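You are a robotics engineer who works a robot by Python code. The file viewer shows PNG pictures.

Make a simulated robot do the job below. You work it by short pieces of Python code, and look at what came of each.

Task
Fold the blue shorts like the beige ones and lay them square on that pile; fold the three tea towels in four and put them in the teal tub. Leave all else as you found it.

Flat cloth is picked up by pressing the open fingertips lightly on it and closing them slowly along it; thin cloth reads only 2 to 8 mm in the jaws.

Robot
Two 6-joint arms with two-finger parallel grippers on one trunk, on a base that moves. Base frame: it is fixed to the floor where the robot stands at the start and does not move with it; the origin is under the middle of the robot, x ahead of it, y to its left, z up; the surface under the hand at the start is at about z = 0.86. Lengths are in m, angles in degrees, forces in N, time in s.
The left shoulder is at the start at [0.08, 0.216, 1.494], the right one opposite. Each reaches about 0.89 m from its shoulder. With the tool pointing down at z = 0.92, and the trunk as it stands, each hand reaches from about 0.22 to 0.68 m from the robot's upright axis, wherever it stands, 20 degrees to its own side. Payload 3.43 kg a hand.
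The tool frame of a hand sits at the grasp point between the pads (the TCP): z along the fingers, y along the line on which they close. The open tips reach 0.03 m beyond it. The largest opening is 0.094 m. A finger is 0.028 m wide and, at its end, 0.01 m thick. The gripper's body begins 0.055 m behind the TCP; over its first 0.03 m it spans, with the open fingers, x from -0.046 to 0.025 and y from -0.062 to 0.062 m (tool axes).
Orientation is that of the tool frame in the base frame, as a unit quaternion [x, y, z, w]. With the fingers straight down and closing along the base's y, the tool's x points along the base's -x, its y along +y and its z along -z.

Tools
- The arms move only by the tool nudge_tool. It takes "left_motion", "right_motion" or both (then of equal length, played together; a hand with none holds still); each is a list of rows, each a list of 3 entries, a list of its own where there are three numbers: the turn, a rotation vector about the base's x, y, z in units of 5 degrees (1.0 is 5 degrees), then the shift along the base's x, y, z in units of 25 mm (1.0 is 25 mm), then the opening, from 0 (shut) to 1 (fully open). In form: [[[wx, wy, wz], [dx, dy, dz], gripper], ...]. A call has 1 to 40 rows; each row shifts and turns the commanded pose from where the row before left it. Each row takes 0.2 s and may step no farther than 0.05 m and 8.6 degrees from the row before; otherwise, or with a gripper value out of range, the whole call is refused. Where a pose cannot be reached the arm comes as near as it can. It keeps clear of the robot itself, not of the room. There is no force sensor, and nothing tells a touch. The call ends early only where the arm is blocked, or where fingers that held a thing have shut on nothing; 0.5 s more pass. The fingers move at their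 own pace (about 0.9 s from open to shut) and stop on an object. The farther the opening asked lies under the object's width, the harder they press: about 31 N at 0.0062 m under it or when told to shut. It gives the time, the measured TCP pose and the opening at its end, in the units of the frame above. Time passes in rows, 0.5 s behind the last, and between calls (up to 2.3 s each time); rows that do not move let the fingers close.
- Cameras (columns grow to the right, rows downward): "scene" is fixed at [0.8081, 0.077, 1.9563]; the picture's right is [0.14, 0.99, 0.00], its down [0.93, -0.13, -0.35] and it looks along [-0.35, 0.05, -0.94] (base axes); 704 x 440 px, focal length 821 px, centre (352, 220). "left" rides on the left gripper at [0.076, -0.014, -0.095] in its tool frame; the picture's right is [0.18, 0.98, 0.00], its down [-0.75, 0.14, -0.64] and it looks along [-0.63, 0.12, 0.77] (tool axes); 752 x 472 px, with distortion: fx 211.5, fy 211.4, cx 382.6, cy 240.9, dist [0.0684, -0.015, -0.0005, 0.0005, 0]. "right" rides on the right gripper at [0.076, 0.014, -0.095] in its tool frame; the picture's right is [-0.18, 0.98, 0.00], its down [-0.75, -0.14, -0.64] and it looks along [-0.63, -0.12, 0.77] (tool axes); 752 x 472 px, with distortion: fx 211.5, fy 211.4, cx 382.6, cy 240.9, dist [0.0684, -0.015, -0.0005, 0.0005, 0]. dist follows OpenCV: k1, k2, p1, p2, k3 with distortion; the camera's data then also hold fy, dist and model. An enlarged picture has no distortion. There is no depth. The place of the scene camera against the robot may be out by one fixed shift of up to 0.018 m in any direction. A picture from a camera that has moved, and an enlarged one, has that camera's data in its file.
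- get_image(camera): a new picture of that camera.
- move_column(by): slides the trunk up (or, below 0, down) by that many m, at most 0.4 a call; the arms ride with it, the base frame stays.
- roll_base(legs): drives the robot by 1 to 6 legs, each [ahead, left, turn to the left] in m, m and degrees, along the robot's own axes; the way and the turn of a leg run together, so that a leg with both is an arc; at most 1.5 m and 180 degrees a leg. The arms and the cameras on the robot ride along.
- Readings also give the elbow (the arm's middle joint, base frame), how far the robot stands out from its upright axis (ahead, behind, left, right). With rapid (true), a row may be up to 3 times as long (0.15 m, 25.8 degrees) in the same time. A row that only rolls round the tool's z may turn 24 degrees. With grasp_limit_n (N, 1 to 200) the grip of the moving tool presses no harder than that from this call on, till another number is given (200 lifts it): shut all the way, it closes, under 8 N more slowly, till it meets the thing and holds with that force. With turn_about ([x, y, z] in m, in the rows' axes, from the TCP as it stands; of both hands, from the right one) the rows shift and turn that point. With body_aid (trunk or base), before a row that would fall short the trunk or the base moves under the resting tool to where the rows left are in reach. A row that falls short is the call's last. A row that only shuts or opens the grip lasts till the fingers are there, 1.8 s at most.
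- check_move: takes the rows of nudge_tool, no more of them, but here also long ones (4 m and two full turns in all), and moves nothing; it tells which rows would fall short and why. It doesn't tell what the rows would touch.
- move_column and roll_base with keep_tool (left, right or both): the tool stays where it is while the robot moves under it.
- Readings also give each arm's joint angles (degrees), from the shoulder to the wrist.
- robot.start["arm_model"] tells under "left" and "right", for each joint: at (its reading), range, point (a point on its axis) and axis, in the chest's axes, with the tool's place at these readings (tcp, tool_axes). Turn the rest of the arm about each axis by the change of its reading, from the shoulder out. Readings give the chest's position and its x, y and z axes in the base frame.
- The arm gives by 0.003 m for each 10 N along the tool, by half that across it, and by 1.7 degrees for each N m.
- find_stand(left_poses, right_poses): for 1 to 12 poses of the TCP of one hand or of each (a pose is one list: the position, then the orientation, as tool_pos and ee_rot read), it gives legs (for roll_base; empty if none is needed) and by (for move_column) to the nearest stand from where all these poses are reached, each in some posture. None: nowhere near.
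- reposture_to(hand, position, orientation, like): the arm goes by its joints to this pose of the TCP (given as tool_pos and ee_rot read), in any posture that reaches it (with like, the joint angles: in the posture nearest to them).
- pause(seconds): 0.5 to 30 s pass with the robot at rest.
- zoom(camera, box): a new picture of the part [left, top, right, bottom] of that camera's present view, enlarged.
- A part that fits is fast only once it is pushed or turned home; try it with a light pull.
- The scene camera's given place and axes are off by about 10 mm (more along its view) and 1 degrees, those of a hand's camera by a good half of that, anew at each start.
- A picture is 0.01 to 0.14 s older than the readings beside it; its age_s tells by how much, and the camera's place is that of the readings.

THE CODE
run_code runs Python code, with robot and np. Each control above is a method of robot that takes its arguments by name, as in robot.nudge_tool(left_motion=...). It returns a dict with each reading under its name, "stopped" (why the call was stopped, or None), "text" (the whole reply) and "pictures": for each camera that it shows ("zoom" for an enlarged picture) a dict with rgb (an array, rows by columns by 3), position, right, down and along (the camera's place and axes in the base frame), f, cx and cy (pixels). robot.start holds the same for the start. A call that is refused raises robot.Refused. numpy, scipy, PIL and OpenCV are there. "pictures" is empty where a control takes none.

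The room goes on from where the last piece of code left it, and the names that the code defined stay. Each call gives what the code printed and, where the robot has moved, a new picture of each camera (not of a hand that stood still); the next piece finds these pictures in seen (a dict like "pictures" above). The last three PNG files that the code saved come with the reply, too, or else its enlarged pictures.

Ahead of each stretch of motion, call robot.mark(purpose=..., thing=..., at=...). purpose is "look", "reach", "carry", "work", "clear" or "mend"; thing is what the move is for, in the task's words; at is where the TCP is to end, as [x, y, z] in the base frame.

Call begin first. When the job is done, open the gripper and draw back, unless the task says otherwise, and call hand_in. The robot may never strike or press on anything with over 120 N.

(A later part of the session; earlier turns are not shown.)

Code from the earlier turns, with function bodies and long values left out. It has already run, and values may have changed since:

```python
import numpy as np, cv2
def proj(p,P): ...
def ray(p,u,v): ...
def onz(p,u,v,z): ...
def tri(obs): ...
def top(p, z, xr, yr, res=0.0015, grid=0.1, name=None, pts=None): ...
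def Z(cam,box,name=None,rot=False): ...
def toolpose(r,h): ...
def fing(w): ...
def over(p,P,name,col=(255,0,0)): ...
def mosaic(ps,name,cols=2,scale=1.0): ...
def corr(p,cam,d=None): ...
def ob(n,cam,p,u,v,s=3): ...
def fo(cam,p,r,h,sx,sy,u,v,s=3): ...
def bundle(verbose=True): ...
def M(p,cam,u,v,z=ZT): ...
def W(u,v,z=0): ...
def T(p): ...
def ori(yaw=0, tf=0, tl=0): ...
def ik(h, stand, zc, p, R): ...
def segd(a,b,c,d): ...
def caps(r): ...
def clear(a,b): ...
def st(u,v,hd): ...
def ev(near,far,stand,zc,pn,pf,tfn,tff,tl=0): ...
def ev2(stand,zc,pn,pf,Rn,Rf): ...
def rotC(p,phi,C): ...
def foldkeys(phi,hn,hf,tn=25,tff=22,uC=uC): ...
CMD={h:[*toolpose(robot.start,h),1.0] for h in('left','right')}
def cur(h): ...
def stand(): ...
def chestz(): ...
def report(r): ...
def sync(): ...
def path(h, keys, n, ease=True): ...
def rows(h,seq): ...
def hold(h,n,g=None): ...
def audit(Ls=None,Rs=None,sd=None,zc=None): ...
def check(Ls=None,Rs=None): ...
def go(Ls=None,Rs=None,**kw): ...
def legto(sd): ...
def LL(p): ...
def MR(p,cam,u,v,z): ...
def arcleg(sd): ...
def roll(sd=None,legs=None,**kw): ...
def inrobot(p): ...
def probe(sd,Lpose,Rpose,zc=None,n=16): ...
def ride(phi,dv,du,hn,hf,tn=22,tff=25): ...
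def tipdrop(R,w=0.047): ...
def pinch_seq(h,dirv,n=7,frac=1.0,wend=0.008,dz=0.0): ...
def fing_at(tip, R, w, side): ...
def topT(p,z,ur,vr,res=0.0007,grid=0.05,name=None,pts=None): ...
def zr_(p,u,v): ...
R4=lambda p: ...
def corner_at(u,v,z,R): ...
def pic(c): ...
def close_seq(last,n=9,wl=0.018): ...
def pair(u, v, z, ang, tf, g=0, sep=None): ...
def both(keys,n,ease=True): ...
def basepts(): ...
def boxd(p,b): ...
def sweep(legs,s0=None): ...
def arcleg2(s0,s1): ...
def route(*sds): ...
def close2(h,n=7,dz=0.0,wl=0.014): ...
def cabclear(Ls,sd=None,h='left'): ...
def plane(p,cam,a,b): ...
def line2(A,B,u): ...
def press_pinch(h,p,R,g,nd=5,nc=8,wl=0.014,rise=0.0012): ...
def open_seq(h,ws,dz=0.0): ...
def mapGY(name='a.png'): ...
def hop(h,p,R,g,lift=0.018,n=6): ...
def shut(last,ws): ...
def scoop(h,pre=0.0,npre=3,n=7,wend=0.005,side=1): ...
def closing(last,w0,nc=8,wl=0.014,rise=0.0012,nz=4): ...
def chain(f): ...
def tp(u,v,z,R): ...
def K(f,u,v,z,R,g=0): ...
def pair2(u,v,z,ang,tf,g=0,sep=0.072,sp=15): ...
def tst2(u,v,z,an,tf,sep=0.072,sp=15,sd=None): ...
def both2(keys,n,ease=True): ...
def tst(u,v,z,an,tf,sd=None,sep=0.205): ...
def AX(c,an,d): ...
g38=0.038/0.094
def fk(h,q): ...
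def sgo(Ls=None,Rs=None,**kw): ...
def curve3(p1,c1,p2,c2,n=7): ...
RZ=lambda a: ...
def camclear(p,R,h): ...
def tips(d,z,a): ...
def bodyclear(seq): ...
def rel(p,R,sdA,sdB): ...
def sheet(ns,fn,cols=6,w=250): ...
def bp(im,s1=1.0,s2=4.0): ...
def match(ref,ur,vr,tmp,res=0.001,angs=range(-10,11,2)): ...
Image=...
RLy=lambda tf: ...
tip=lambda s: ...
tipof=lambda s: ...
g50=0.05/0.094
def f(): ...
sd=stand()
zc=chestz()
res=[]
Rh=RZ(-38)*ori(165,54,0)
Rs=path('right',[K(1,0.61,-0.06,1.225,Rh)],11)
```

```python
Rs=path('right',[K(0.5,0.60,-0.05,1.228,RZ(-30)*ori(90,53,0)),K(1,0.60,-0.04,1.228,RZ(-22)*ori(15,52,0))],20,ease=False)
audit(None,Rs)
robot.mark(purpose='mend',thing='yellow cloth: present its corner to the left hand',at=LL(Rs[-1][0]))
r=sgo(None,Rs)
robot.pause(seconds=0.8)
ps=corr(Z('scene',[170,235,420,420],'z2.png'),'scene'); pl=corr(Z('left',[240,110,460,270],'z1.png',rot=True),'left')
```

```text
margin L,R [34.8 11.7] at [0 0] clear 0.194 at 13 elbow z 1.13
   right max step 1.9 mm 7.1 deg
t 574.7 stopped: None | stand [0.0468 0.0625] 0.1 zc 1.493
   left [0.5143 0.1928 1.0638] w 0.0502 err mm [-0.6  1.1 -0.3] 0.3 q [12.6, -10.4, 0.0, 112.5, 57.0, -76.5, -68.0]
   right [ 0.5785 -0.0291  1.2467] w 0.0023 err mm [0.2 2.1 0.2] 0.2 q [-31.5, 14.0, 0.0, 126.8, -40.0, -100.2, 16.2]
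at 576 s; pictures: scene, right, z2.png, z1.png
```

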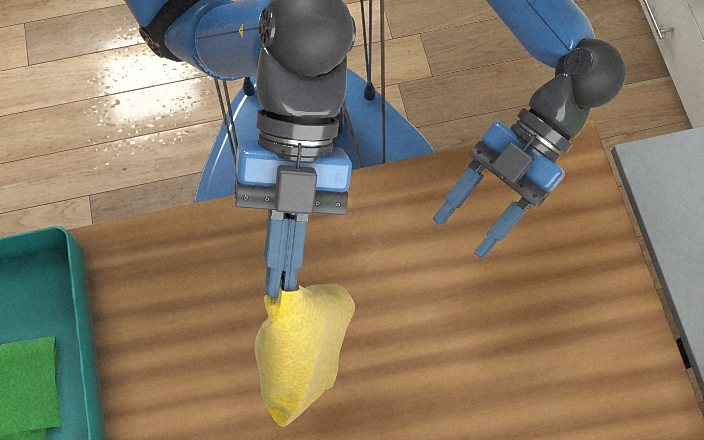

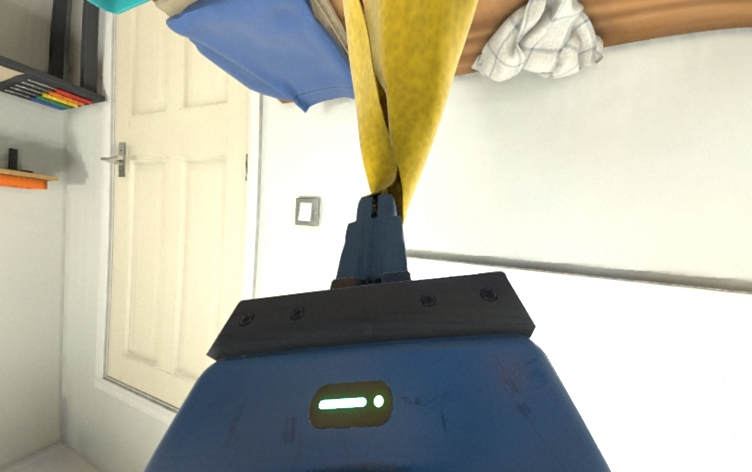

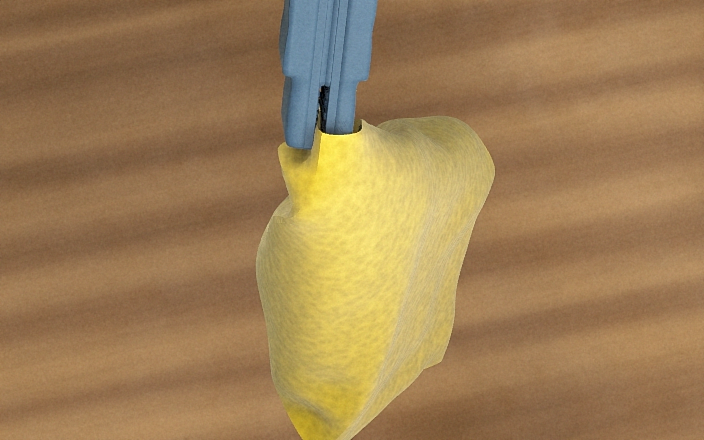

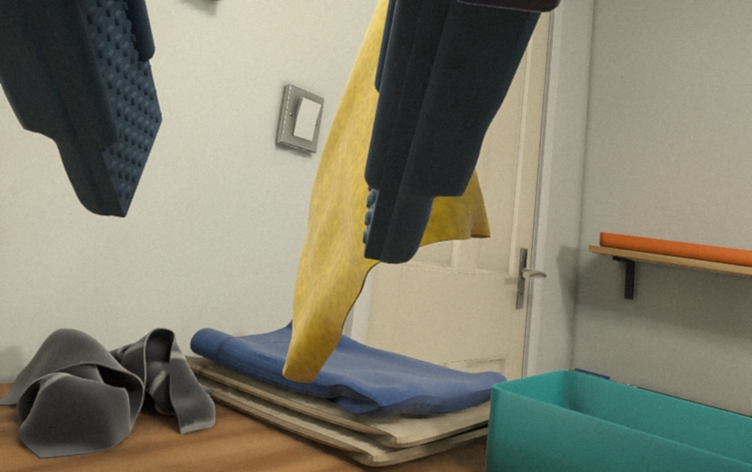

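```python
a=pic('scene'); b=pic('left')
robot.pause(seconds=2)
c=pic('scene'); d=pic('left'); e=pic('right')
mosaic([a,c,b,d],'m.png')
pr=corr(Z('right',[250,0,550,230],'z3.png',rot=True),'right')
```

```text
at 578 s; pictures: scene, m.png, z3.png
```

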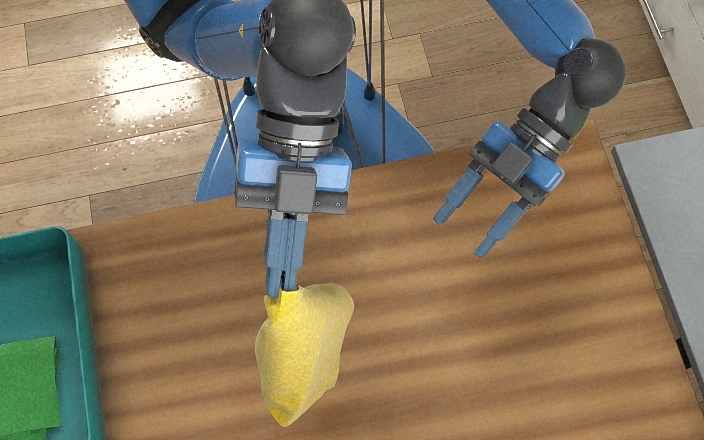

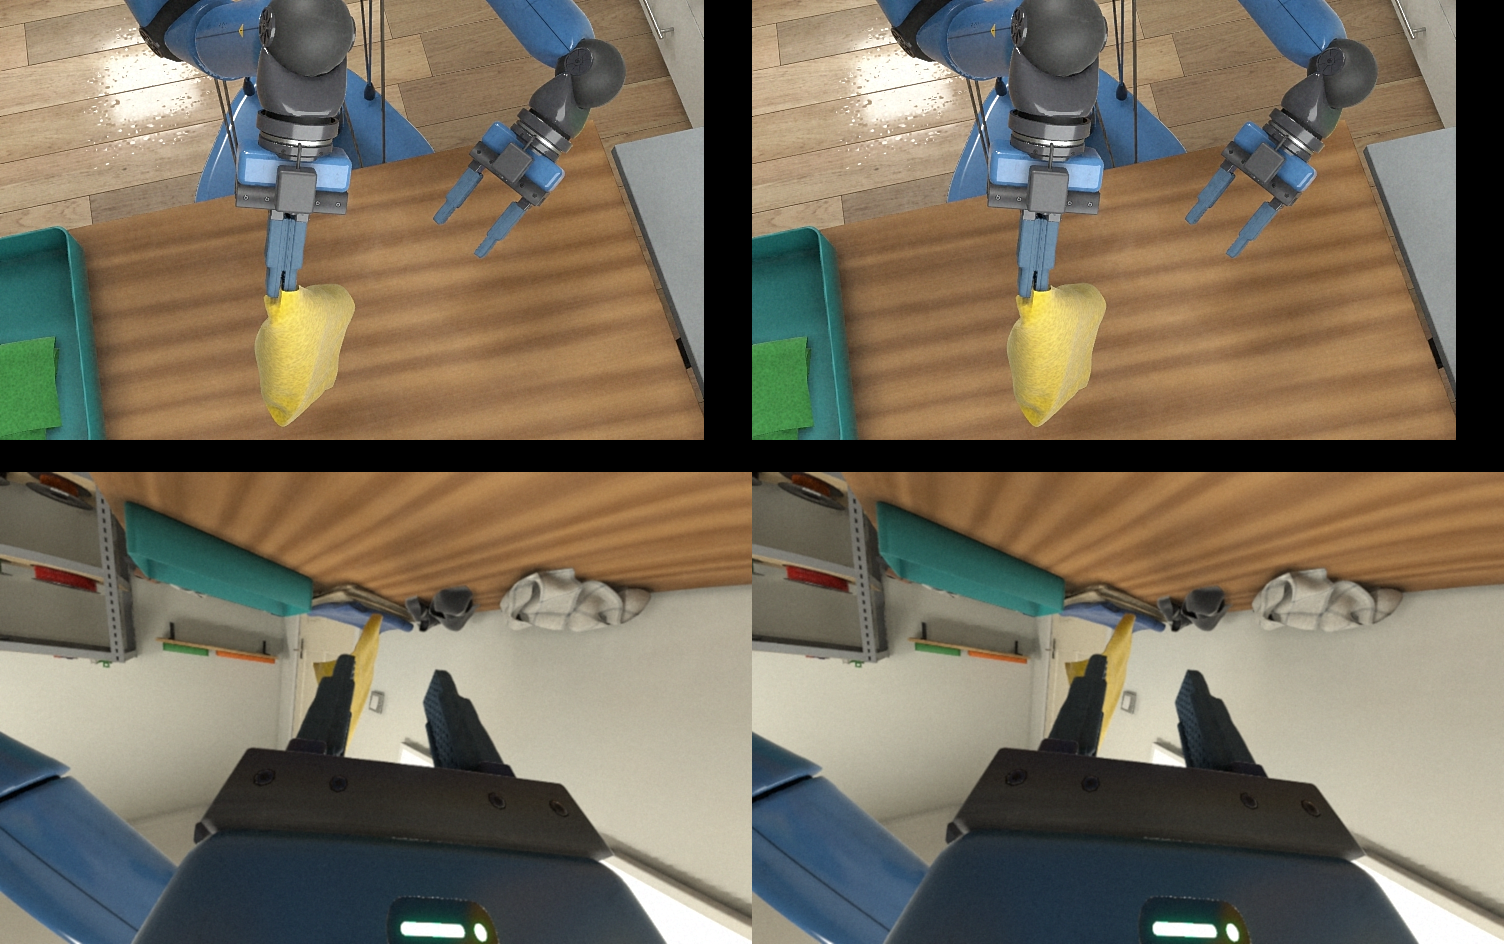

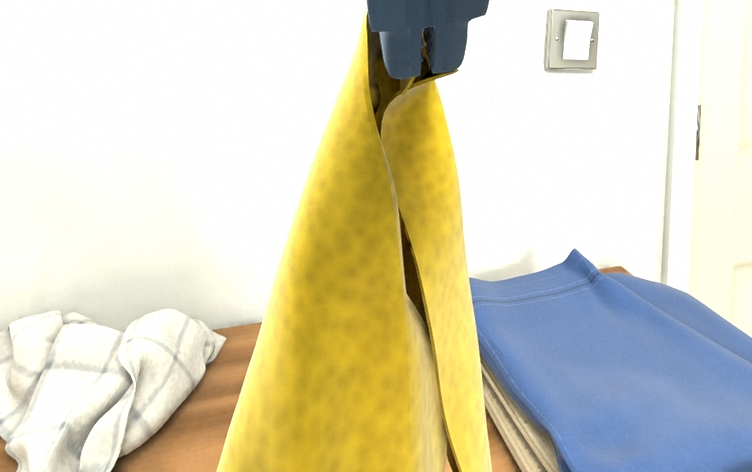

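```python
pl=corr(Z('left',[290,130,400,240],'z1.png',rot=True),'left')
def unrot(x,y): return (751-x,471-y)
tipR=tipof(CMD['right'])
pl0=corr(Z('left',[240,110,460,270]),'left')
for nm,px in[('corner',(488,236)),('bottom',(300,382))]:
    d=ray(pl0,*unrot(*px))
    for t in(0.28,0.31,0.34,0.37,0.40,0.43):
        X=pl0['position']+t*d; print(nm,t,T(X),round(float(np.linalg.norm(X-tipR)),3))
ps=corr(pic('scene'),'scene')
X,e=tri([(ps,283,426),(pl0,*unrot(300,382))]); print(T(X),e)
```

```text
corner 0.28 [0.5376 0.0184 1.0493] 0.198
corner 0.31 [ 0.5491 -0.0093  1.0501] 0.188
corner 0.34 [ 0.5605 -0.037   1.0508] 0.182
corner 0.37 [ 0.572  -0.0647  1.0516] 0.18
corner 0.4 [ 0.5834 -0.0924  1.0523] 0.184
corner 0.43 [ 0.5949 -0.1202  1.0531] 0.192
bottom 0.28 [0.5927 0.0571 0.981 ] 0.266
bottom 0.31 [0.6101 0.0336 0.9744] 0.264
bottom 0.34 [0.6275 0.01   0.9679] 0.266
bottom 0.37 [ 0.6448 -0.0136  0.9613] 0.272
bottom 0.4 [ 0.6622 -0.0372  0.9547] 0.28
bottom 0.43 [ 0.6795 -0.0607  0.9482] 0.292
[ 0.6835 -0.0719  0.9461] [0.0034977261360301212, 0.003497726136029891]
at 578 s; pictures: z1.png
```

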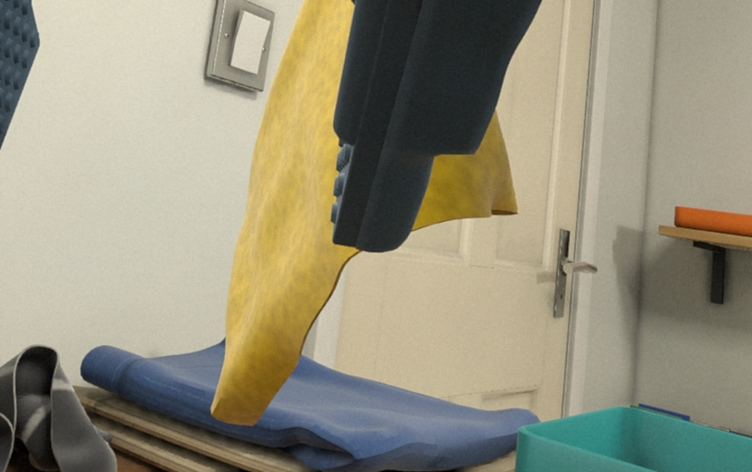

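```python
Ra=RZ(-25)*ori(0,70,0)
Ls=path('left',[K(0.5,0.50,0.12,1.055,RZ(-42)*ori(0,66,0),g50),K(1,0.50,0.035,1.06,Ra,g50)],9)
Rs=path('right',[K(1,0.635,-0.005,1.24,RZ(-18)*ori(20,55,0))],9)
audit(Ls,Rs)
robot.mark(purpose='mend',thing='yellow cloth: free corner',at=LL(Ls[-1][0]))
r=sgo(Ls,Rs)
robot.pause(seconds=0.8)
pl=corr(Z('left',[240,60,540,280],'z1.png',rot=True),'left'); pr=corr(Z('right',[250,0,550,230],'z3.png',rot=True),'right')
```

```text
margin L,R [26.4 15.1] at [4 0] clear 0.078 at 8 elbow z 1.131
   left max step 22.9 mm 4.4 deg
   right max step 6.8 mm 1.2 deg
t 580.2 stopped: None | stand [0.0468 0.0625] 0.1 zc 1.493
   left [0.4738 0.0484 1.0701] w 0.0502 err mm [-0.8  1.4 -0.2] 0.4 q [-40.7, -20.7, 0.0, 117.1, -29.8, -30.3, 31.6]
   right [0.6121 0.0048 1.2574] w 0.0023 err mm [0.2 2.2 0.2] 0.3 q [-32.9, 18.6, 0.0, 120.2, -39.7, -95.6, 10.8]
at 582 s; pictures: scene, right, left, z1.png, z3.png
```

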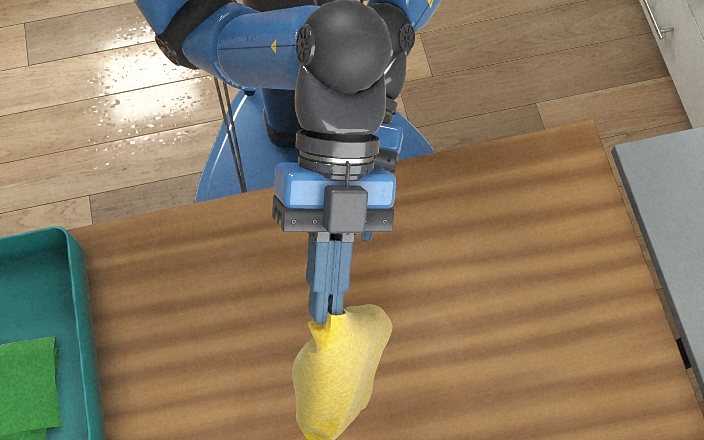

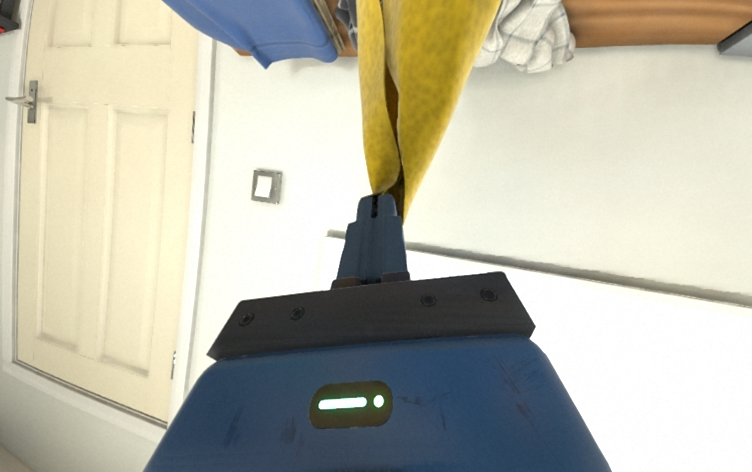

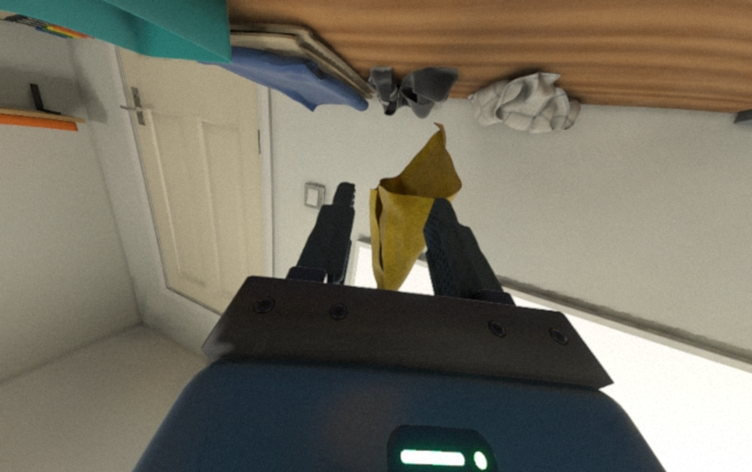

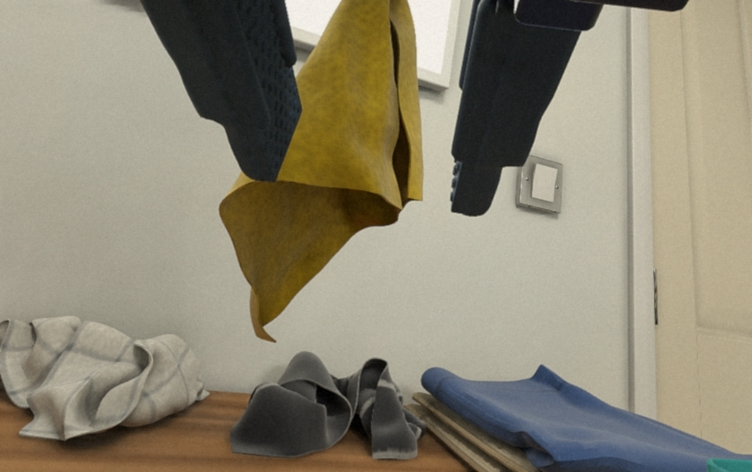

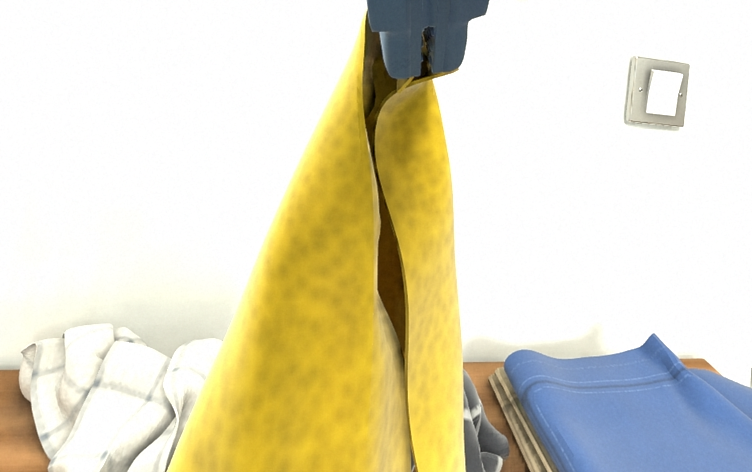

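```python
pl=corr(Z('left',[350,165,430,235],'z1.png',rot=True),'left')
im=np.asarray(Image.open('z1.png')).astype(float); Image.fromarray(np.clip(im*1.8,0,255).astype(np.uint8)).save('z1.png')
pr=corr(Z('right',[320,0,480,110],'z3.png',rot=True),'right')
```

```text
at 582 s; pictures: z1.png, z3.png
```

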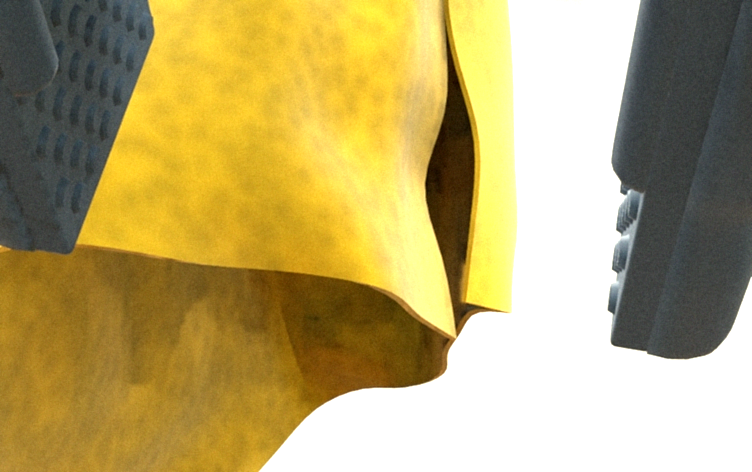

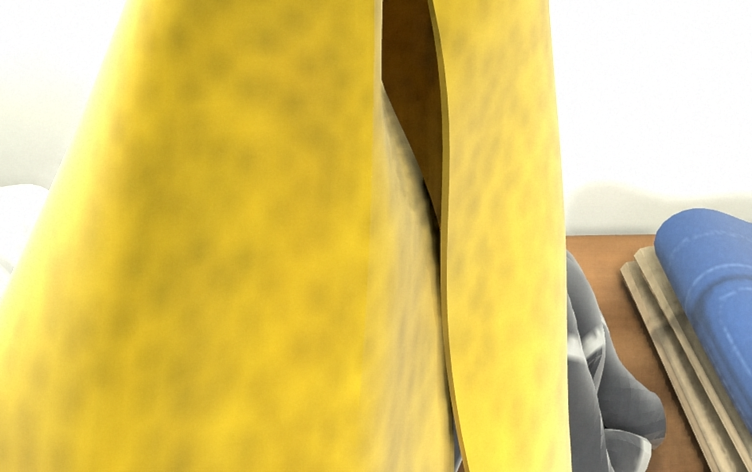

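```python
Rs=path('right',[K(0.5,0.635,-0.012,1.24,RZ(-27)*ori(92,55,0)),K(1,0.635,-0.02,1.24,RZ(-36)*ori(165,56,0))],17,ease=False)
audit(None,Rs)
robot.mark(purpose='mend',thing='yellow cloth: open its seam',at=LL(Rs[-1][0]))
r=sgo(None,Rs)
robot.pause(seconds=0.8)
def ZB(cam,box,name,rot=False,gain=1.6):
    p=Z(cam,box); a=np.clip(p['rgb'].astype(float)*gain,0,255).astype(np.uint8)
    Image.fromarray(a[::-1,::-1] if rot else a).save(name); return corr(p,cam)
pl=ZB('left',[280,100,500,290],'z1.png',True); pr=ZB('right',[350,160,500,290],'z3.png',False,1)
```

```text
margin L,R [30.2 13.3] at [ 0 16] clear 0.06 at 16 elbow z 1.14
   right max step 0.6 mm 8.1 deg
t 585.6 stopped: None | stand [0.0468 0.0625] 0.1 zc 1.493
   left [0.4739 0.0486 1.0699] w 0.0502 err mm [-0.7  1.6 -0.4] 0.4 q [-40.6, -20.7, 0.0, 117.1, -29.6, -30.3, 31.4]
   right [ 0.6151 -0.0028  1.2569] w 0.0023 err mm [-0.1  2.6  0.1] 0.3 q [-35.5, 23.4, 0.0, 111.3, -53.2, -101.8, -121.6]
at 588 s; pictures: scene, right, z1.png, z3.png
```

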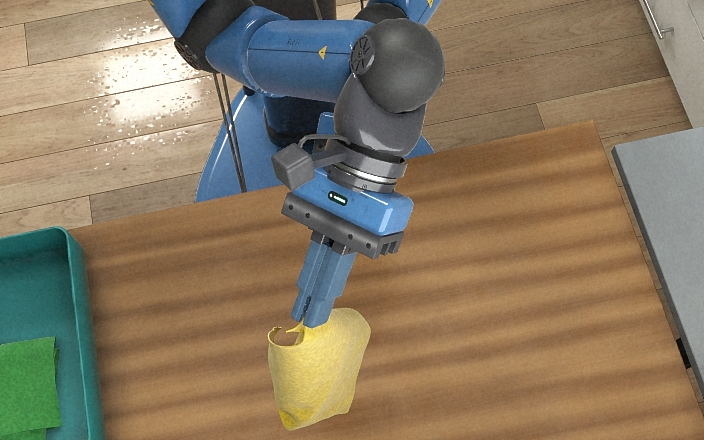

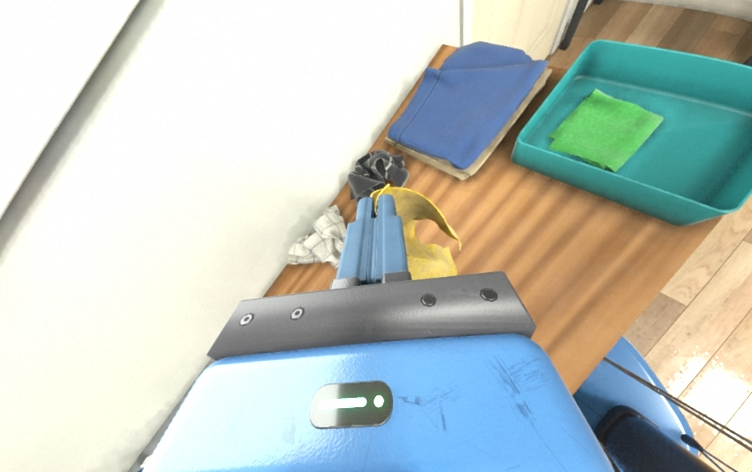

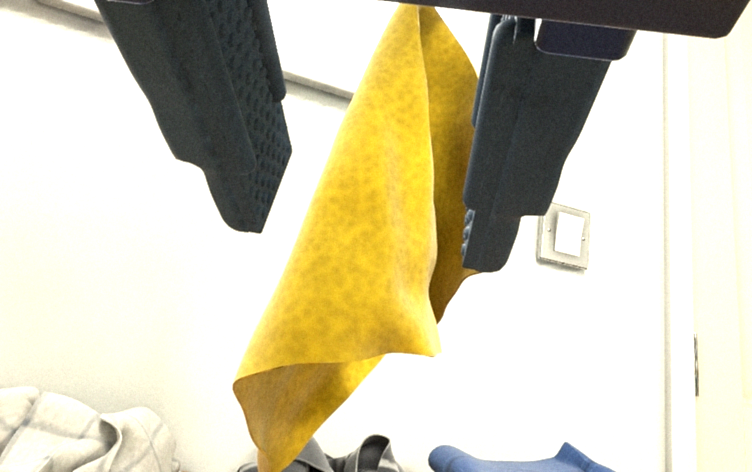

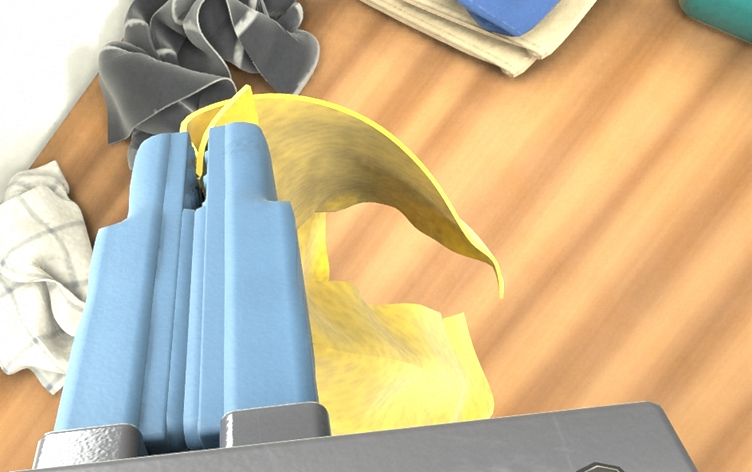

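```python
pl=ZB('left',[345,125,425,205],'z1.png',True,1.3); pr=ZB('right',[400,230,480,290],'z3.png',False,0.8)
```

```text
at 589 s; pictures: z1.png, z3.png
```

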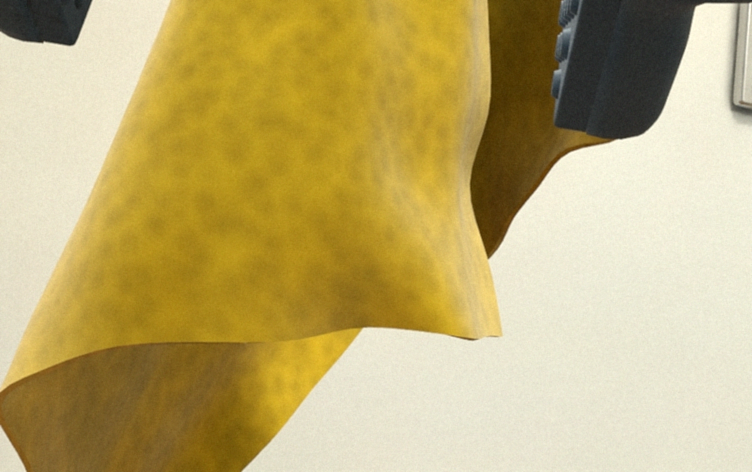

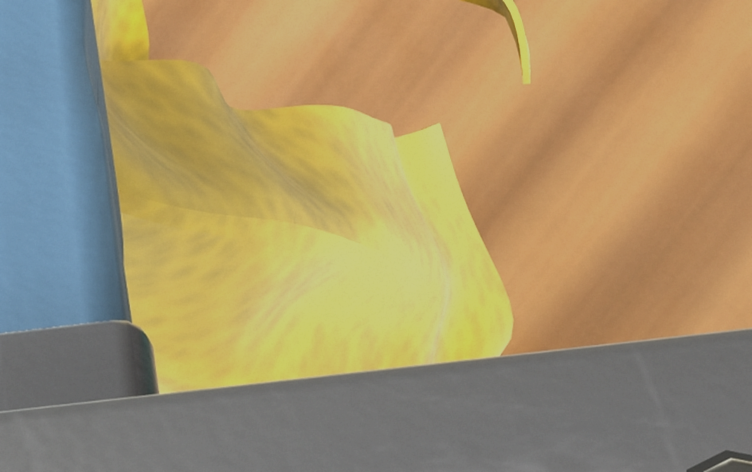

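```python
X,e=tri([(pl,*unrot(501,335)),(pr,440,124)]); print(T(X),e)
for x in curve3(pr,[(440,124),(465,200),(495,270),(512,320),(500,355)],pl,[unrot(*q) for q in[(501,335),(470,338),(420,331),(365,327),(280,340),(150,342)]],6): print('low',x)
for x in curve3(pr,[(440,124),(393,135),(360,112),(310,104),(235,108),(205,66),(110,62)],pl,[unrot(*q) for q in[(501,335),(490,262),(472,215),(472,170),(488,105),(488,0)]],7): print('up',x)
print(T(pl['position']),T(pr['position']))
```

```text
[ 0.6207 -0.0519  1.0198] [0.000623546950949945, 0.0006235469509500649]
low (array([ 0.6207, -0.0519,  1.0198]), 0.0006)
low (array([ 0.6097, -0.0444,  1.0201]), 0.0)
low (array([ 0.5992, -0.0375,  1.0202]), 0.0)
low (array([ 0.5907, -0.0317,  1.0203]), 0.0)
low (array([ 0.5853, -0.0266,  1.0202]), 0.0)
low (array([ 0.5835, -0.0209,  1.0202]), 0.0)
up (array([ 0.6207, -0.0519,  1.0198]), 0.0006)
up (array([ 0.6227, -0.043 ,  1.0406]), 0.0001)
up (array([ 0.6214, -0.0388,  1.083 ]), 0.0)
up (array([ 0.6267, -0.0372,  1.0883]), 0.003)
up (array([ 0.6341, -0.0343,  1.0898]), 0.0087)
up (array([ 0.6423, -0.0376,  1.0916]), 0.0092)
up (array([ 0.6527, -0.0347,  1.0945]), 0.0162)
[0.3636 0.0792 1.0319] [ 0.5572 -0.0091  1.3751]
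at 589 s; pictures: none, as the robot has not moved
```

```python
tipR=tipof(CMD['right']); C=X
print(np.linalg.norm(C-tipR))
pts=[(501,335),(470,338),(445,335),(420,331),(390,328),(365,327),(320,333),(280,340),(220,342),(150,342),(100,348),(50,365),(0,395)]
for q in pts:
    d=ray(pl,*unrot(*q)); o=[]
    for t in(0.235,0.245,0.26,0.28):
        Y=pl['position']+t*d; o.append((T(Y).round(3).tolist(),round(float(np.linalg.norm(Y-tipR)),3)))
    print(q,o)
ps=ZB('scene',[250,290,390,440],'z2.png',False,1)
for px in[(365,327)]: pass
```

```text
0.22292390754809818
(501, 335) [([0.573, -0.027, 1.022], 0.227), ([0.582, -0.032, 1.022], 0.225), ([0.595, -0.038, 1.021], 0.223), ([0.613, -0.047, 1.02], 0.223)]
(470, 338) [([0.575, -0.022, 1.021], 0.227), ([0.584, -0.027, 1.02], 0.226), ([0.598, -0.033, 1.02], 0.224), ([0.616, -0.042, 1.019], 0.223)]
(445, 335) [([0.577, -0.019, 1.02], 0.227), ([0.586, -0.023, 1.02], 0.225), ([0.6, -0.029, 1.019], 0.224), ([0.618, -0.037, 1.018], 0.223)]
(420, 331) [([0.579, -0.015, 1.02], 0.227), ([0.588, -0.019, 1.02], 0.225), ([0.602, -0.025, 1.019], 0.223), ([0.62, -0.033, 1.018], 0.223)]
(390, 328) [([0.581, -0.01, 1.02], 0.227), ([0.59, -0.014, 1.02], 0.225), ([0.604, -0.02, 1.019], 0.223), ([0.622, -0.027, 1.018], 0.223)]
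(365, 327) [([0.582, -0.006, 1.02], 0.227), ([0.592, -0.01, 1.019], 0.225), ([0.606, -0.015, 1.018], 0.224), ([0.624, -0.022, 1.017], 0.223)]
(320, 333) [([0.585, 0.001, 1.017], 0.229), ([0.594, -0.003, 1.017], 0.228), ([0.608, -0.008, 1.016], 0.226), ([0.627, -0.014, 1.015], 0.226)]
(280, 340) [([0.587, 0.007, 1.015], 0.232), ([0.596, 0.004, 1.014], 0.23), ([0.61, -0.001, 1.013], 0.229), ([0.629, -0.007, 1.012], 0.228)]
(220, 342) [([0.589, 0.016, 1.013], 0.234), ([0.599, 0.014, 1.012], 0.233), ([0.613, 0.01, 1.011], 0.232), ([0.632, 0.004, 1.01], 0.232)]
(150, 342) [([0.592, 0.027, 1.012], 0.237), ([0.602, 0.025, 1.011], 0.236), ([0.616, 0.022, 1.009], 0.235), ([0.636, 0.018, 1.008], 0.235)]
(100, 348) [([0.593, 0.035, 1.01], 0.241), ([0.603, 0.033, 1.008], 0.24), ([0.618, 0.03, 1.007], 0.239), ([0.637, 0.027, 1.005], 0.239)]
(50, 365) [([0.594, 0.042, 1.006], 0.246), ([0.604, 0.041, 1.005], 0.245), ([0.619, 0.038, 1.003], 0.245), ([0.638, 0.035, 1.001], 0.246)]
(0, 395) [([0.594, 0.049, 1.0], 0.253), ([0.604, 0.048, 0.999], 0.252), ([0.619, 0.046, 0.997], 0.252), ([0.639, 0.043, 0.994], 0.254)]
at 589 s; pictures: z2.png
```

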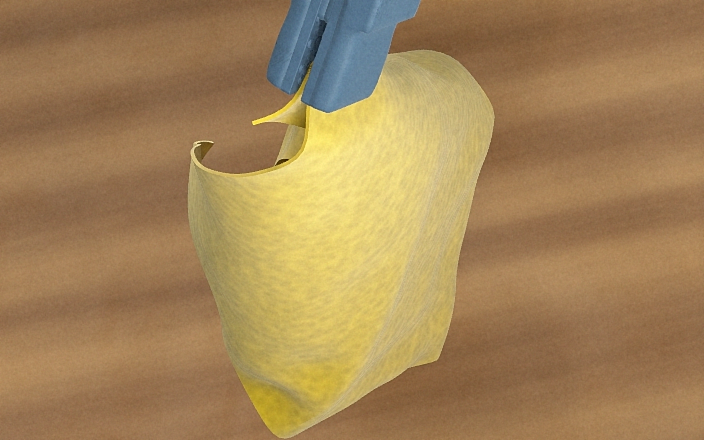

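```python
sd=stand(); zc=chestz()
for z in(1.19,1.21):
  for (u,v) in[(0.66,-0.05),(0.70,-0.05),(0.72,-0.05),(0.74,-0.05),(0.76,-0.05),(0.78,-0.05)]:
    print(z,u,v,[(tf,round(float(ik('right',sd,zc,tp(u,v,z,ori(0,tf)),ori(0,tf))['m']),1),round(float(ik('right',sd,zc,tp(u,v,z,ori(0,tf)),ori(0,tf))['q'][3]))) for tf in(0,5,10,15,20,25)])
```

```text
1.19 0.66 -0.05 [(0, -14.2, 86), (5, -11.9, 92), (10, -9.2, 97), (15, -6.0, 101), (20, -2.4, 106), (25, 1.7, 109)]
1.19 0.7 -0.05 [(0, -8.3, 75), (5, -6.4, 81), (10, -4.1, 86), (15, -1.2, 92), (20, 2.1, 96), (25, 5.9, 100)]
1.19 0.72 -0.05 [(0, -4.8, 68), (5, -3.3, 75), (10, -1.2, 81), (15, 1.4, 86), (20, 4.6, 91), (25, 8.2, 96)]
1.19 0.74 -0.05 [(0, -1.0, 60), (5, 0.1, 68), (10, 1.9, 75), (15, 4.3, 81), (20, 7.2, 86), (25, 10.7, 91)]
1.19 0.76 -0.05 [(0, 3.7, 51), (5, 4.0, 60), (10, 5.3, 68), (15, 7.3, 75), (20, 10.0, 80), (25, 13.3, 85)]
1.19 0.78 -0.05 [(0, 9.7, 40), (5, 8.6, 52), (10, 9.2, 60), (15, 10.7, 68), (20, 13.1, 74), (25, 16.1, 80)]
1.21 0.66 -0.05 [(0, -16.6, 87), (5, -14.4, 92), (10, -11.8, 97), (15, -8.7, 102), (20, -5.2, 106), (25, -1.3, 110)]
1.21 0.7 -0.05 [(0, -10.6, 75), (5, -8.8, 81), (10, -6.5, 87), (15, -3.7, 92), (20, -0.5, 97), (25, 3.2, 101)]
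1.21 0.72 -0.05 [(0, -7.1, 69), (5, -5.6, 75), (10, -3.6, 81), (15, -1.0, 87), (20, 2.0, 92), (25, 5.6, 96)]
1.21 0.74 -0.05 [(0, -3.2, 61), (5, -2.2, 69), (10, -0.4, 75), (15, 1.9, 81), (20, 4.7, 87), (25, 8.1, 91)]
1.21 0.76 -0.05 [(0, 1.4, 52), (5, 1.7, 61), (10, 3.0, 69), (15, 5.0, 75), (20, 7.6, 81), (25, 10.8, 86)]
1.21 0.78 -0.05 [(0, 7.3, 41), (5, 6.3, 52), (10, 6.9, 61), (15, 8.4, 69), (20, 10.7, 75), (25, 13.6, 80)]
at 589 s; pictures: none, as the robot has not moved
```

```python
Rs=path('right',[K(0.3,0.745,-0.04,1.20,ori(112,22,0)),K(0.55,0.77,-0.04,1.195,ori(60,14,0)),K(1,0.77,-0.04,1.195,ori(-30,14,0))],26,ease=False)
Ls=path('left',[K(1,0.60,0.075,1.0,RZ(-30)*ori(0,68,0),g50)],26)
audit(Ls,Rs)
robot.mark(purpose='mend',thing='yellow cloth: turn its corner to the left hand',at=LL(Rs[-1][0]))
r=sgo(Ls,Rs)
robot.pause(seconds=0.8)
pl=ZB('left',[280,100,500,290],'z1.png',True); pr=ZB('right',[260,100,500,290],'z3.png',False,1)
```

```text
margin L,R [30.5  6. ] at [0 4] clear 0.063 at 0 elbow z 1.129
   left max step 6.0 mm 0.3 deg
   right max step 22.4 mm 9.6 deg
Traceback (most recent call last):
  File "code228", line 6, in <module>
    r=sgo(Ls,Rs)
  File "code125", line 7, in sgo
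    return go(Ls,Rs,**kw)
  File "code17", line 69, in go
    r=robot.nudge_tool(**kw)
Refused: row 11 steps farther than a row can; nothing moved
at 589 s; pictures: scene
```

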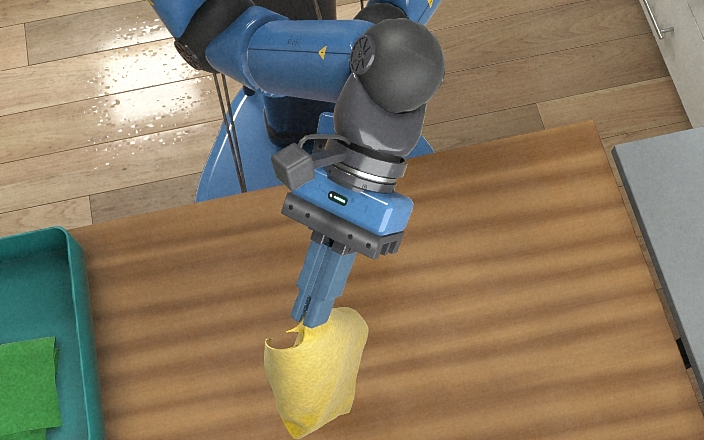

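```python
Rs=path('right',[K(0.3,0.745,-0.04,1.20,ori(112,22,0)),K(0.56,0.77,-0.04,1.195,ori(60,14,0)),K(1,0.77,-0.04,1.195,ori(-30,14,0))],30,ease=False)
Ls=path('left',[K(1,0.60,0.075,1.0,RZ(-30)*ori(0,68,0),g50)],30)
audit(Ls,Rs)
robot.mark(purpose='mend',thing='yellow cloth: turn its corner to the left hand',at=LL(Rs[-1][0]))
r=sgo(Ls,Rs)
robot.pause(seconds=0.8)
pl=ZB('left',[280,100,500,290],'z1.png',True); pr=ZB('right',[260,100,500,290],'z3.png',False,1)
```

```text
margin L,R [30.4  6.1] at [0 4] clear 0.063 at 1 elbow z 1.129
   left max step 5.2 mm 0.2 deg
   right max step 19.4 mm 8.0 deg
t 595.7 stopped: None | stand [0.0468 0.0625] 0.1 zc 1.493
   left [0.5755 0.0898 1.0108] w 0.0502 err mm [-0.5  0.8 -0.4] 0.1 q [-18.2, -8.8, 0.0, 98.0, 27.6, -24.0, -29.9]
   right [ 0.7625 -0.0372  1.2247] w 0.0023 err mm [-0.5  2.8  0.6] 0.3 q [-11.4, 51.0, 0.0, 69.7, -3.1, -106.9, 40.0]
at 598 s; pictures: scene, right, left, z1.png, z3.png
```

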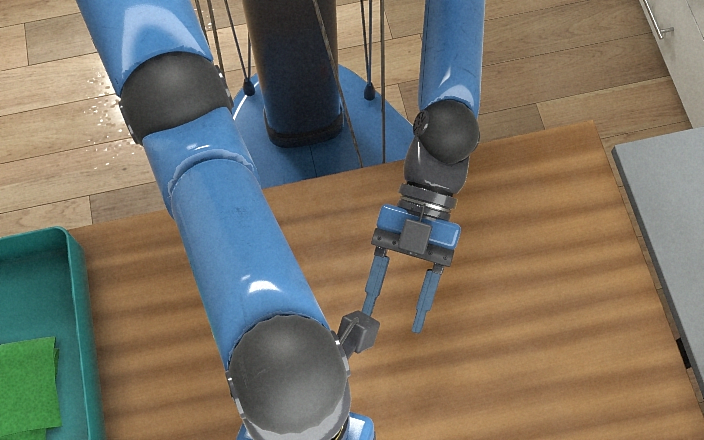

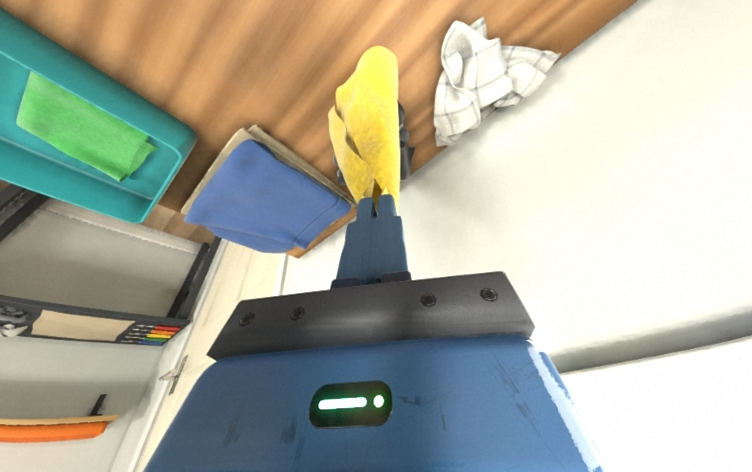

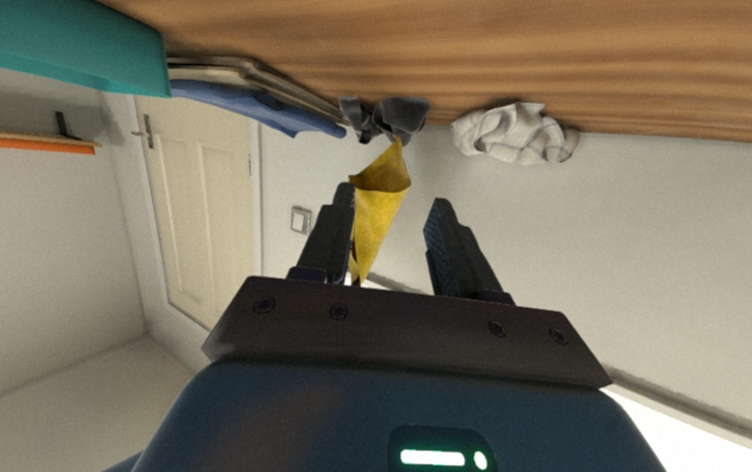

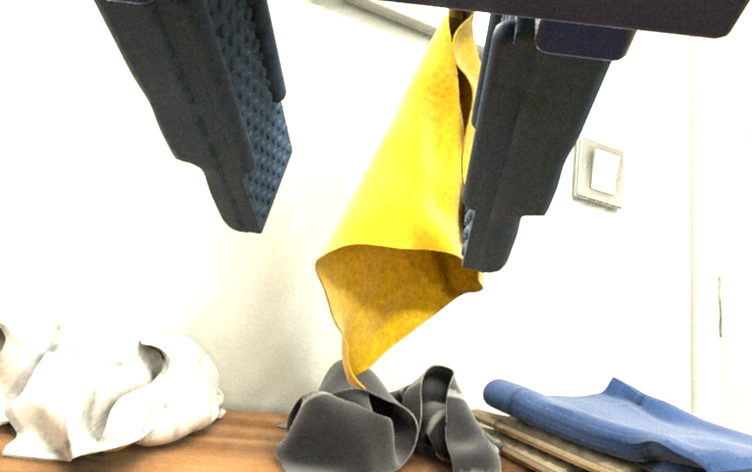

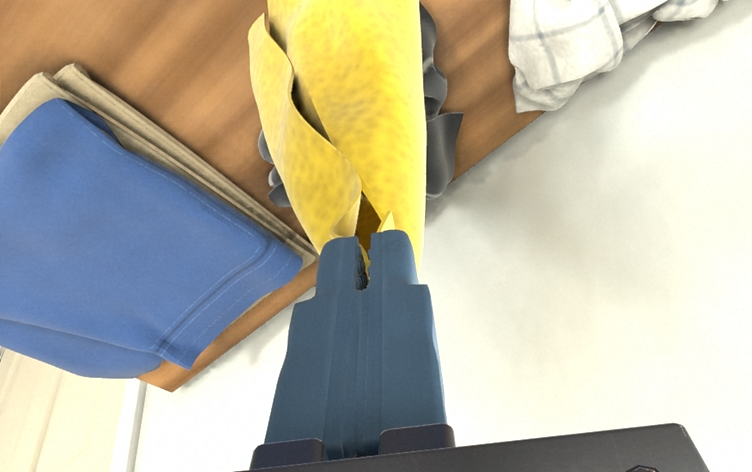

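```python
Rq=ori(-30,32,0)
seq=[K(0,0.755,-0.04,1.215,ori(-30,21,0)),K(0,0.74,-0.04,1.235,ori(-30,28,0)),K(0,0.725,-0.04,1.25,ori(-30,34,0))]
Rq=ori(-30,36,0)
for dv,dz in[(-0.045,0),(0,0),(-0.045,0),(0,0),(0,-0.04),(0,0),(0,-0.035),(0,-0.03)]:
    seq.append(K(0,0.72,-0.04+dv,1.25+dz,Rq))
Rs=[s[1:] for s in seq]
audit(None,Rs)
robot.mark(purpose='mend',thing='yellow cloth: shake it out',at=LL(Rs[-1][0]))
r=sgo(None,Rs)
robot.pause(seconds=1.5)
pl=ZB('left',[280,100,500,290],'z1.png',True,1.3); pr=ZB('right',[260,0,500,230],'z3.png',False,1)
```

```text
margin L,R [49.3  7.1] at [0 0] clear 0.19 at 4 elbow z 1.129
   right max step 45.4 mm 7.0 deg
t 600.2 stopped: None | stand [0.0468 0.0625] 0.1 zc 1.493
   left [0.5752 0.0901 1.0108] w 0.0502 err mm [-0.8  1.1 -0.4] 0.1 q [-18.2, -8.9, 0.0, 98.0, 27.5, -24.0, -29.8]
   right [ 0.7021 -0.0372  1.2448] w 0.0023 err mm [-0.5  2.8  0.5] 0.1 q [-14.3, 32.1, 0.0, 104.5, -8.4, -101.3, 39.8]
at 603 s; pictures: scene, right, z1.png, z3.png
```

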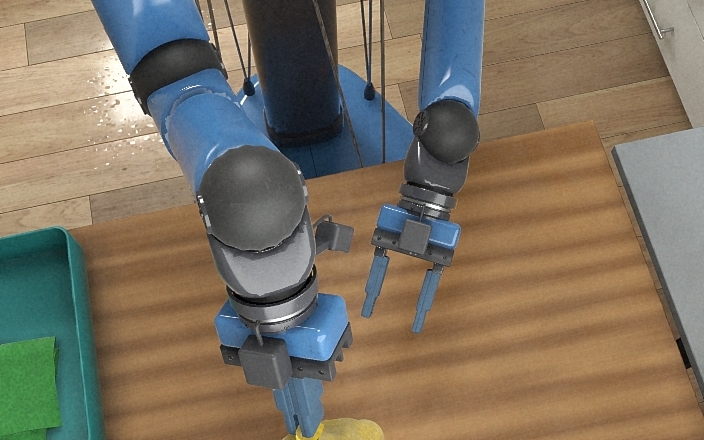

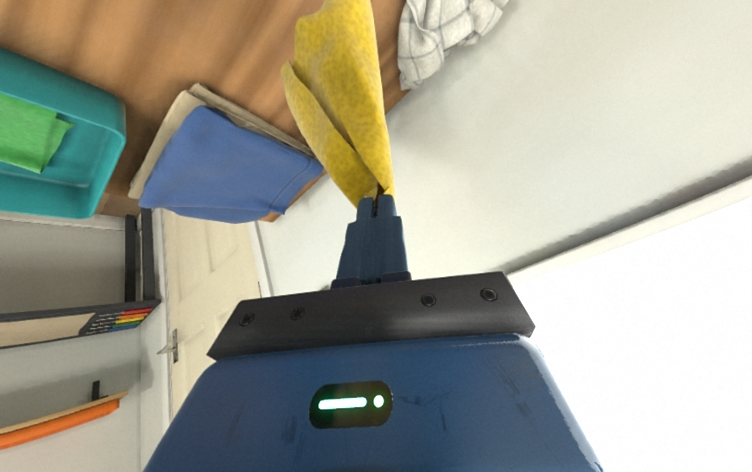

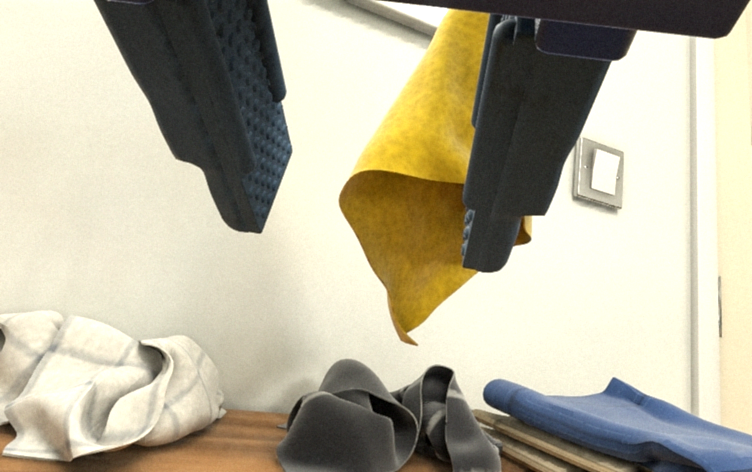

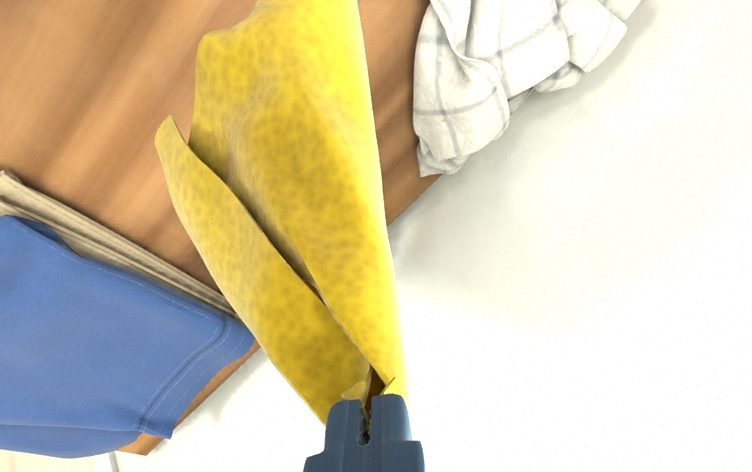

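```python
tipR=tipof(CMD['right']); print(T(tipR))
pr=ZB('right',[260,20,400,130],'z3.png',False,0.9)
pl=ZB('left',[310,160,400,240],'z1.png',True,1.4)
pr0=corr(Z('right',[260,0,500,230]),'right')
d=ray(pr0,170,117)
for t in np.arange(0.24,0.34,0.015):
    Y=pr0['position']+t*d; print(round(t,3),T(Y),round(float(np.linalg.norm(Y-tipR)),3),unrot(*proj(pl,Y).round(0)))
```

```text
[ 0.72 -0.04  1.22]
0.24 [ 0.6835 -0.0446  1.0784] 0.146 (np.float64(551.0), np.float64(-15.0))
0.255 [ 0.6891 -0.0486  1.0651] 0.158 (np.float64(543.0), np.float64(50.0))
0.27 [ 0.6948 -0.0525  1.0518] 0.171 (np.float64(535.0), np.float64(114.0))
0.285 [ 0.7005 -0.0564  1.0385] 0.183 (np.float64(528.0), np.float64(176.0))
0.3 [ 0.7062 -0.0604  1.0252] 0.196 (np.float64(520.0), np.float64(237.0))
0.315 [ 0.7119 -0.0643  1.0119] 0.21 (np.float64(513.0), np.float64(298.0))
0.33 [ 0.7176 -0.0682  0.9986] 0.223 (np.float64(505.0), np.float64(357.0))
at 603 s; pictures: z3.png, z1.png
```

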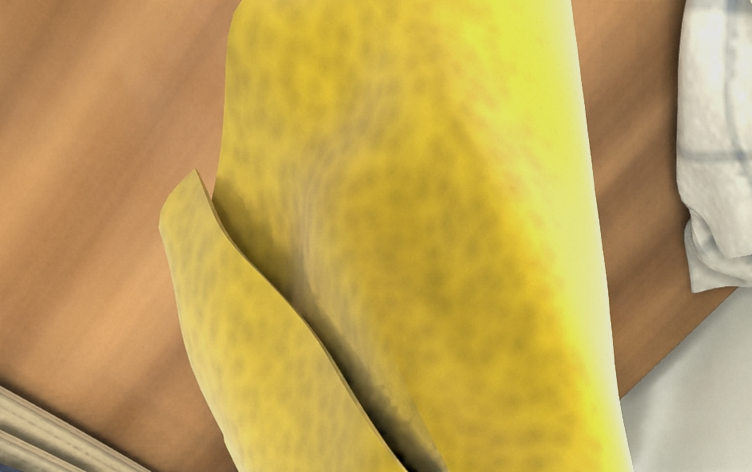

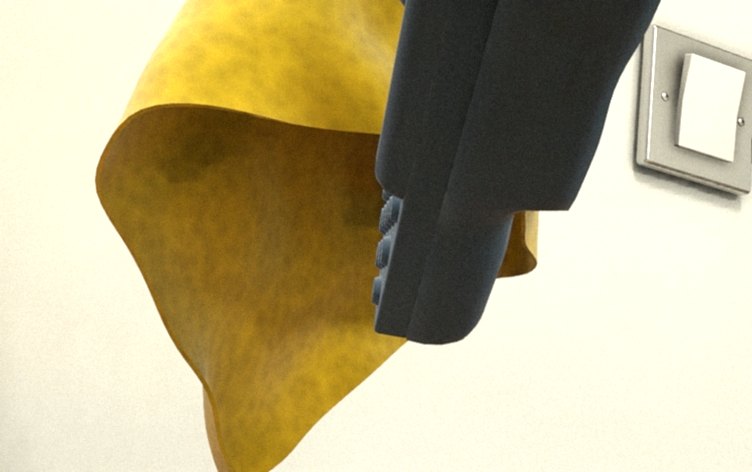

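```python
Ls=path('left',[K(0.4,0.55,0.02,1.03,RZ(-26)*ori(0,68,0),g38),K(1,0.545,-0.025,1.05,RZ(-22)*ori(0,68,0),g38)],10)
Rs=path('right',[K(1,0.66,-0.02,1.235,RZ(-30)*ori(10,54,0))],5)
p,R,g=Rs[-1]
Rs+= [(p,RZ(-30)*ori(10+i*21,54,0),g) for i in range(1,8)]
Ls=path('left',[K(0.5,0.545,0.02,1.03,RZ(-26)*ori(0,68,0),g38),K(1,0.54,-0.02,1.05,RZ(-22)*ori(0,68,0),g38)],12)
audit(Ls,Rs)
```

```text
margin L,R [39.9 13.7] at [7 0] clear 0.023 at 11 elbow z 1.129
   left max step 16.6 mm 0.8 deg
   right max step 17.7 mm 21.0 deg
at 603 s; pictures: none, as the robot has not moved
```

```python
Ls=path('left',[K(0.5,0.545,0.02,1.025,RZ(-26)*ori(0,72,0),g38),K(1,0.535,-0.025,1.04,RZ(-22)*ori(0,75,0),g38)],12)
audit(Ls,Rs)
robot.mark(purpose='mend',thing='yellow cloth: free corner',at=LL(Ls[-1][0]))
r=sgo(Ls,Rs)
robot.pause(seconds=1.0)
pl=ZB('left',[300,130,480,280],'z1.png',True,1.4); pr=ZB('right',[350,160,500,290],'z3.png',False,0.9); ps=ZB('scene',[230,310,370,440],'z2.png',False,1)
```

```text
margin L,R [43.2 13.7] at [5 0] clear 0.037 at 11 elbow z 1.13
   left max step 16.0 mm 1.1 deg
   right max step 17.7 mm 21.0 deg
t 606.2 stopped: None | stand [0.0467 0.0625] 0.1 zc 1.493
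   left [ 0.5076 -0.013   1.0478] w 0.0372 err mm [-0.7  1.1  0. ] 0.5 q [-47.6, -10.0, 0.0, 101.6, -55.5, -30.0, 58.8]
   right [ 0.6396 -0.0054  1.2538] w 0.0023 err mm [0.4 2.5 1.2] 0.1 q [-32.1, 24.2, 0.0, 110.4, -46.1, -98.1, -117.6]
at 609 s; pictures: scene, right, left, z1.png, z3.png, z2.png
```

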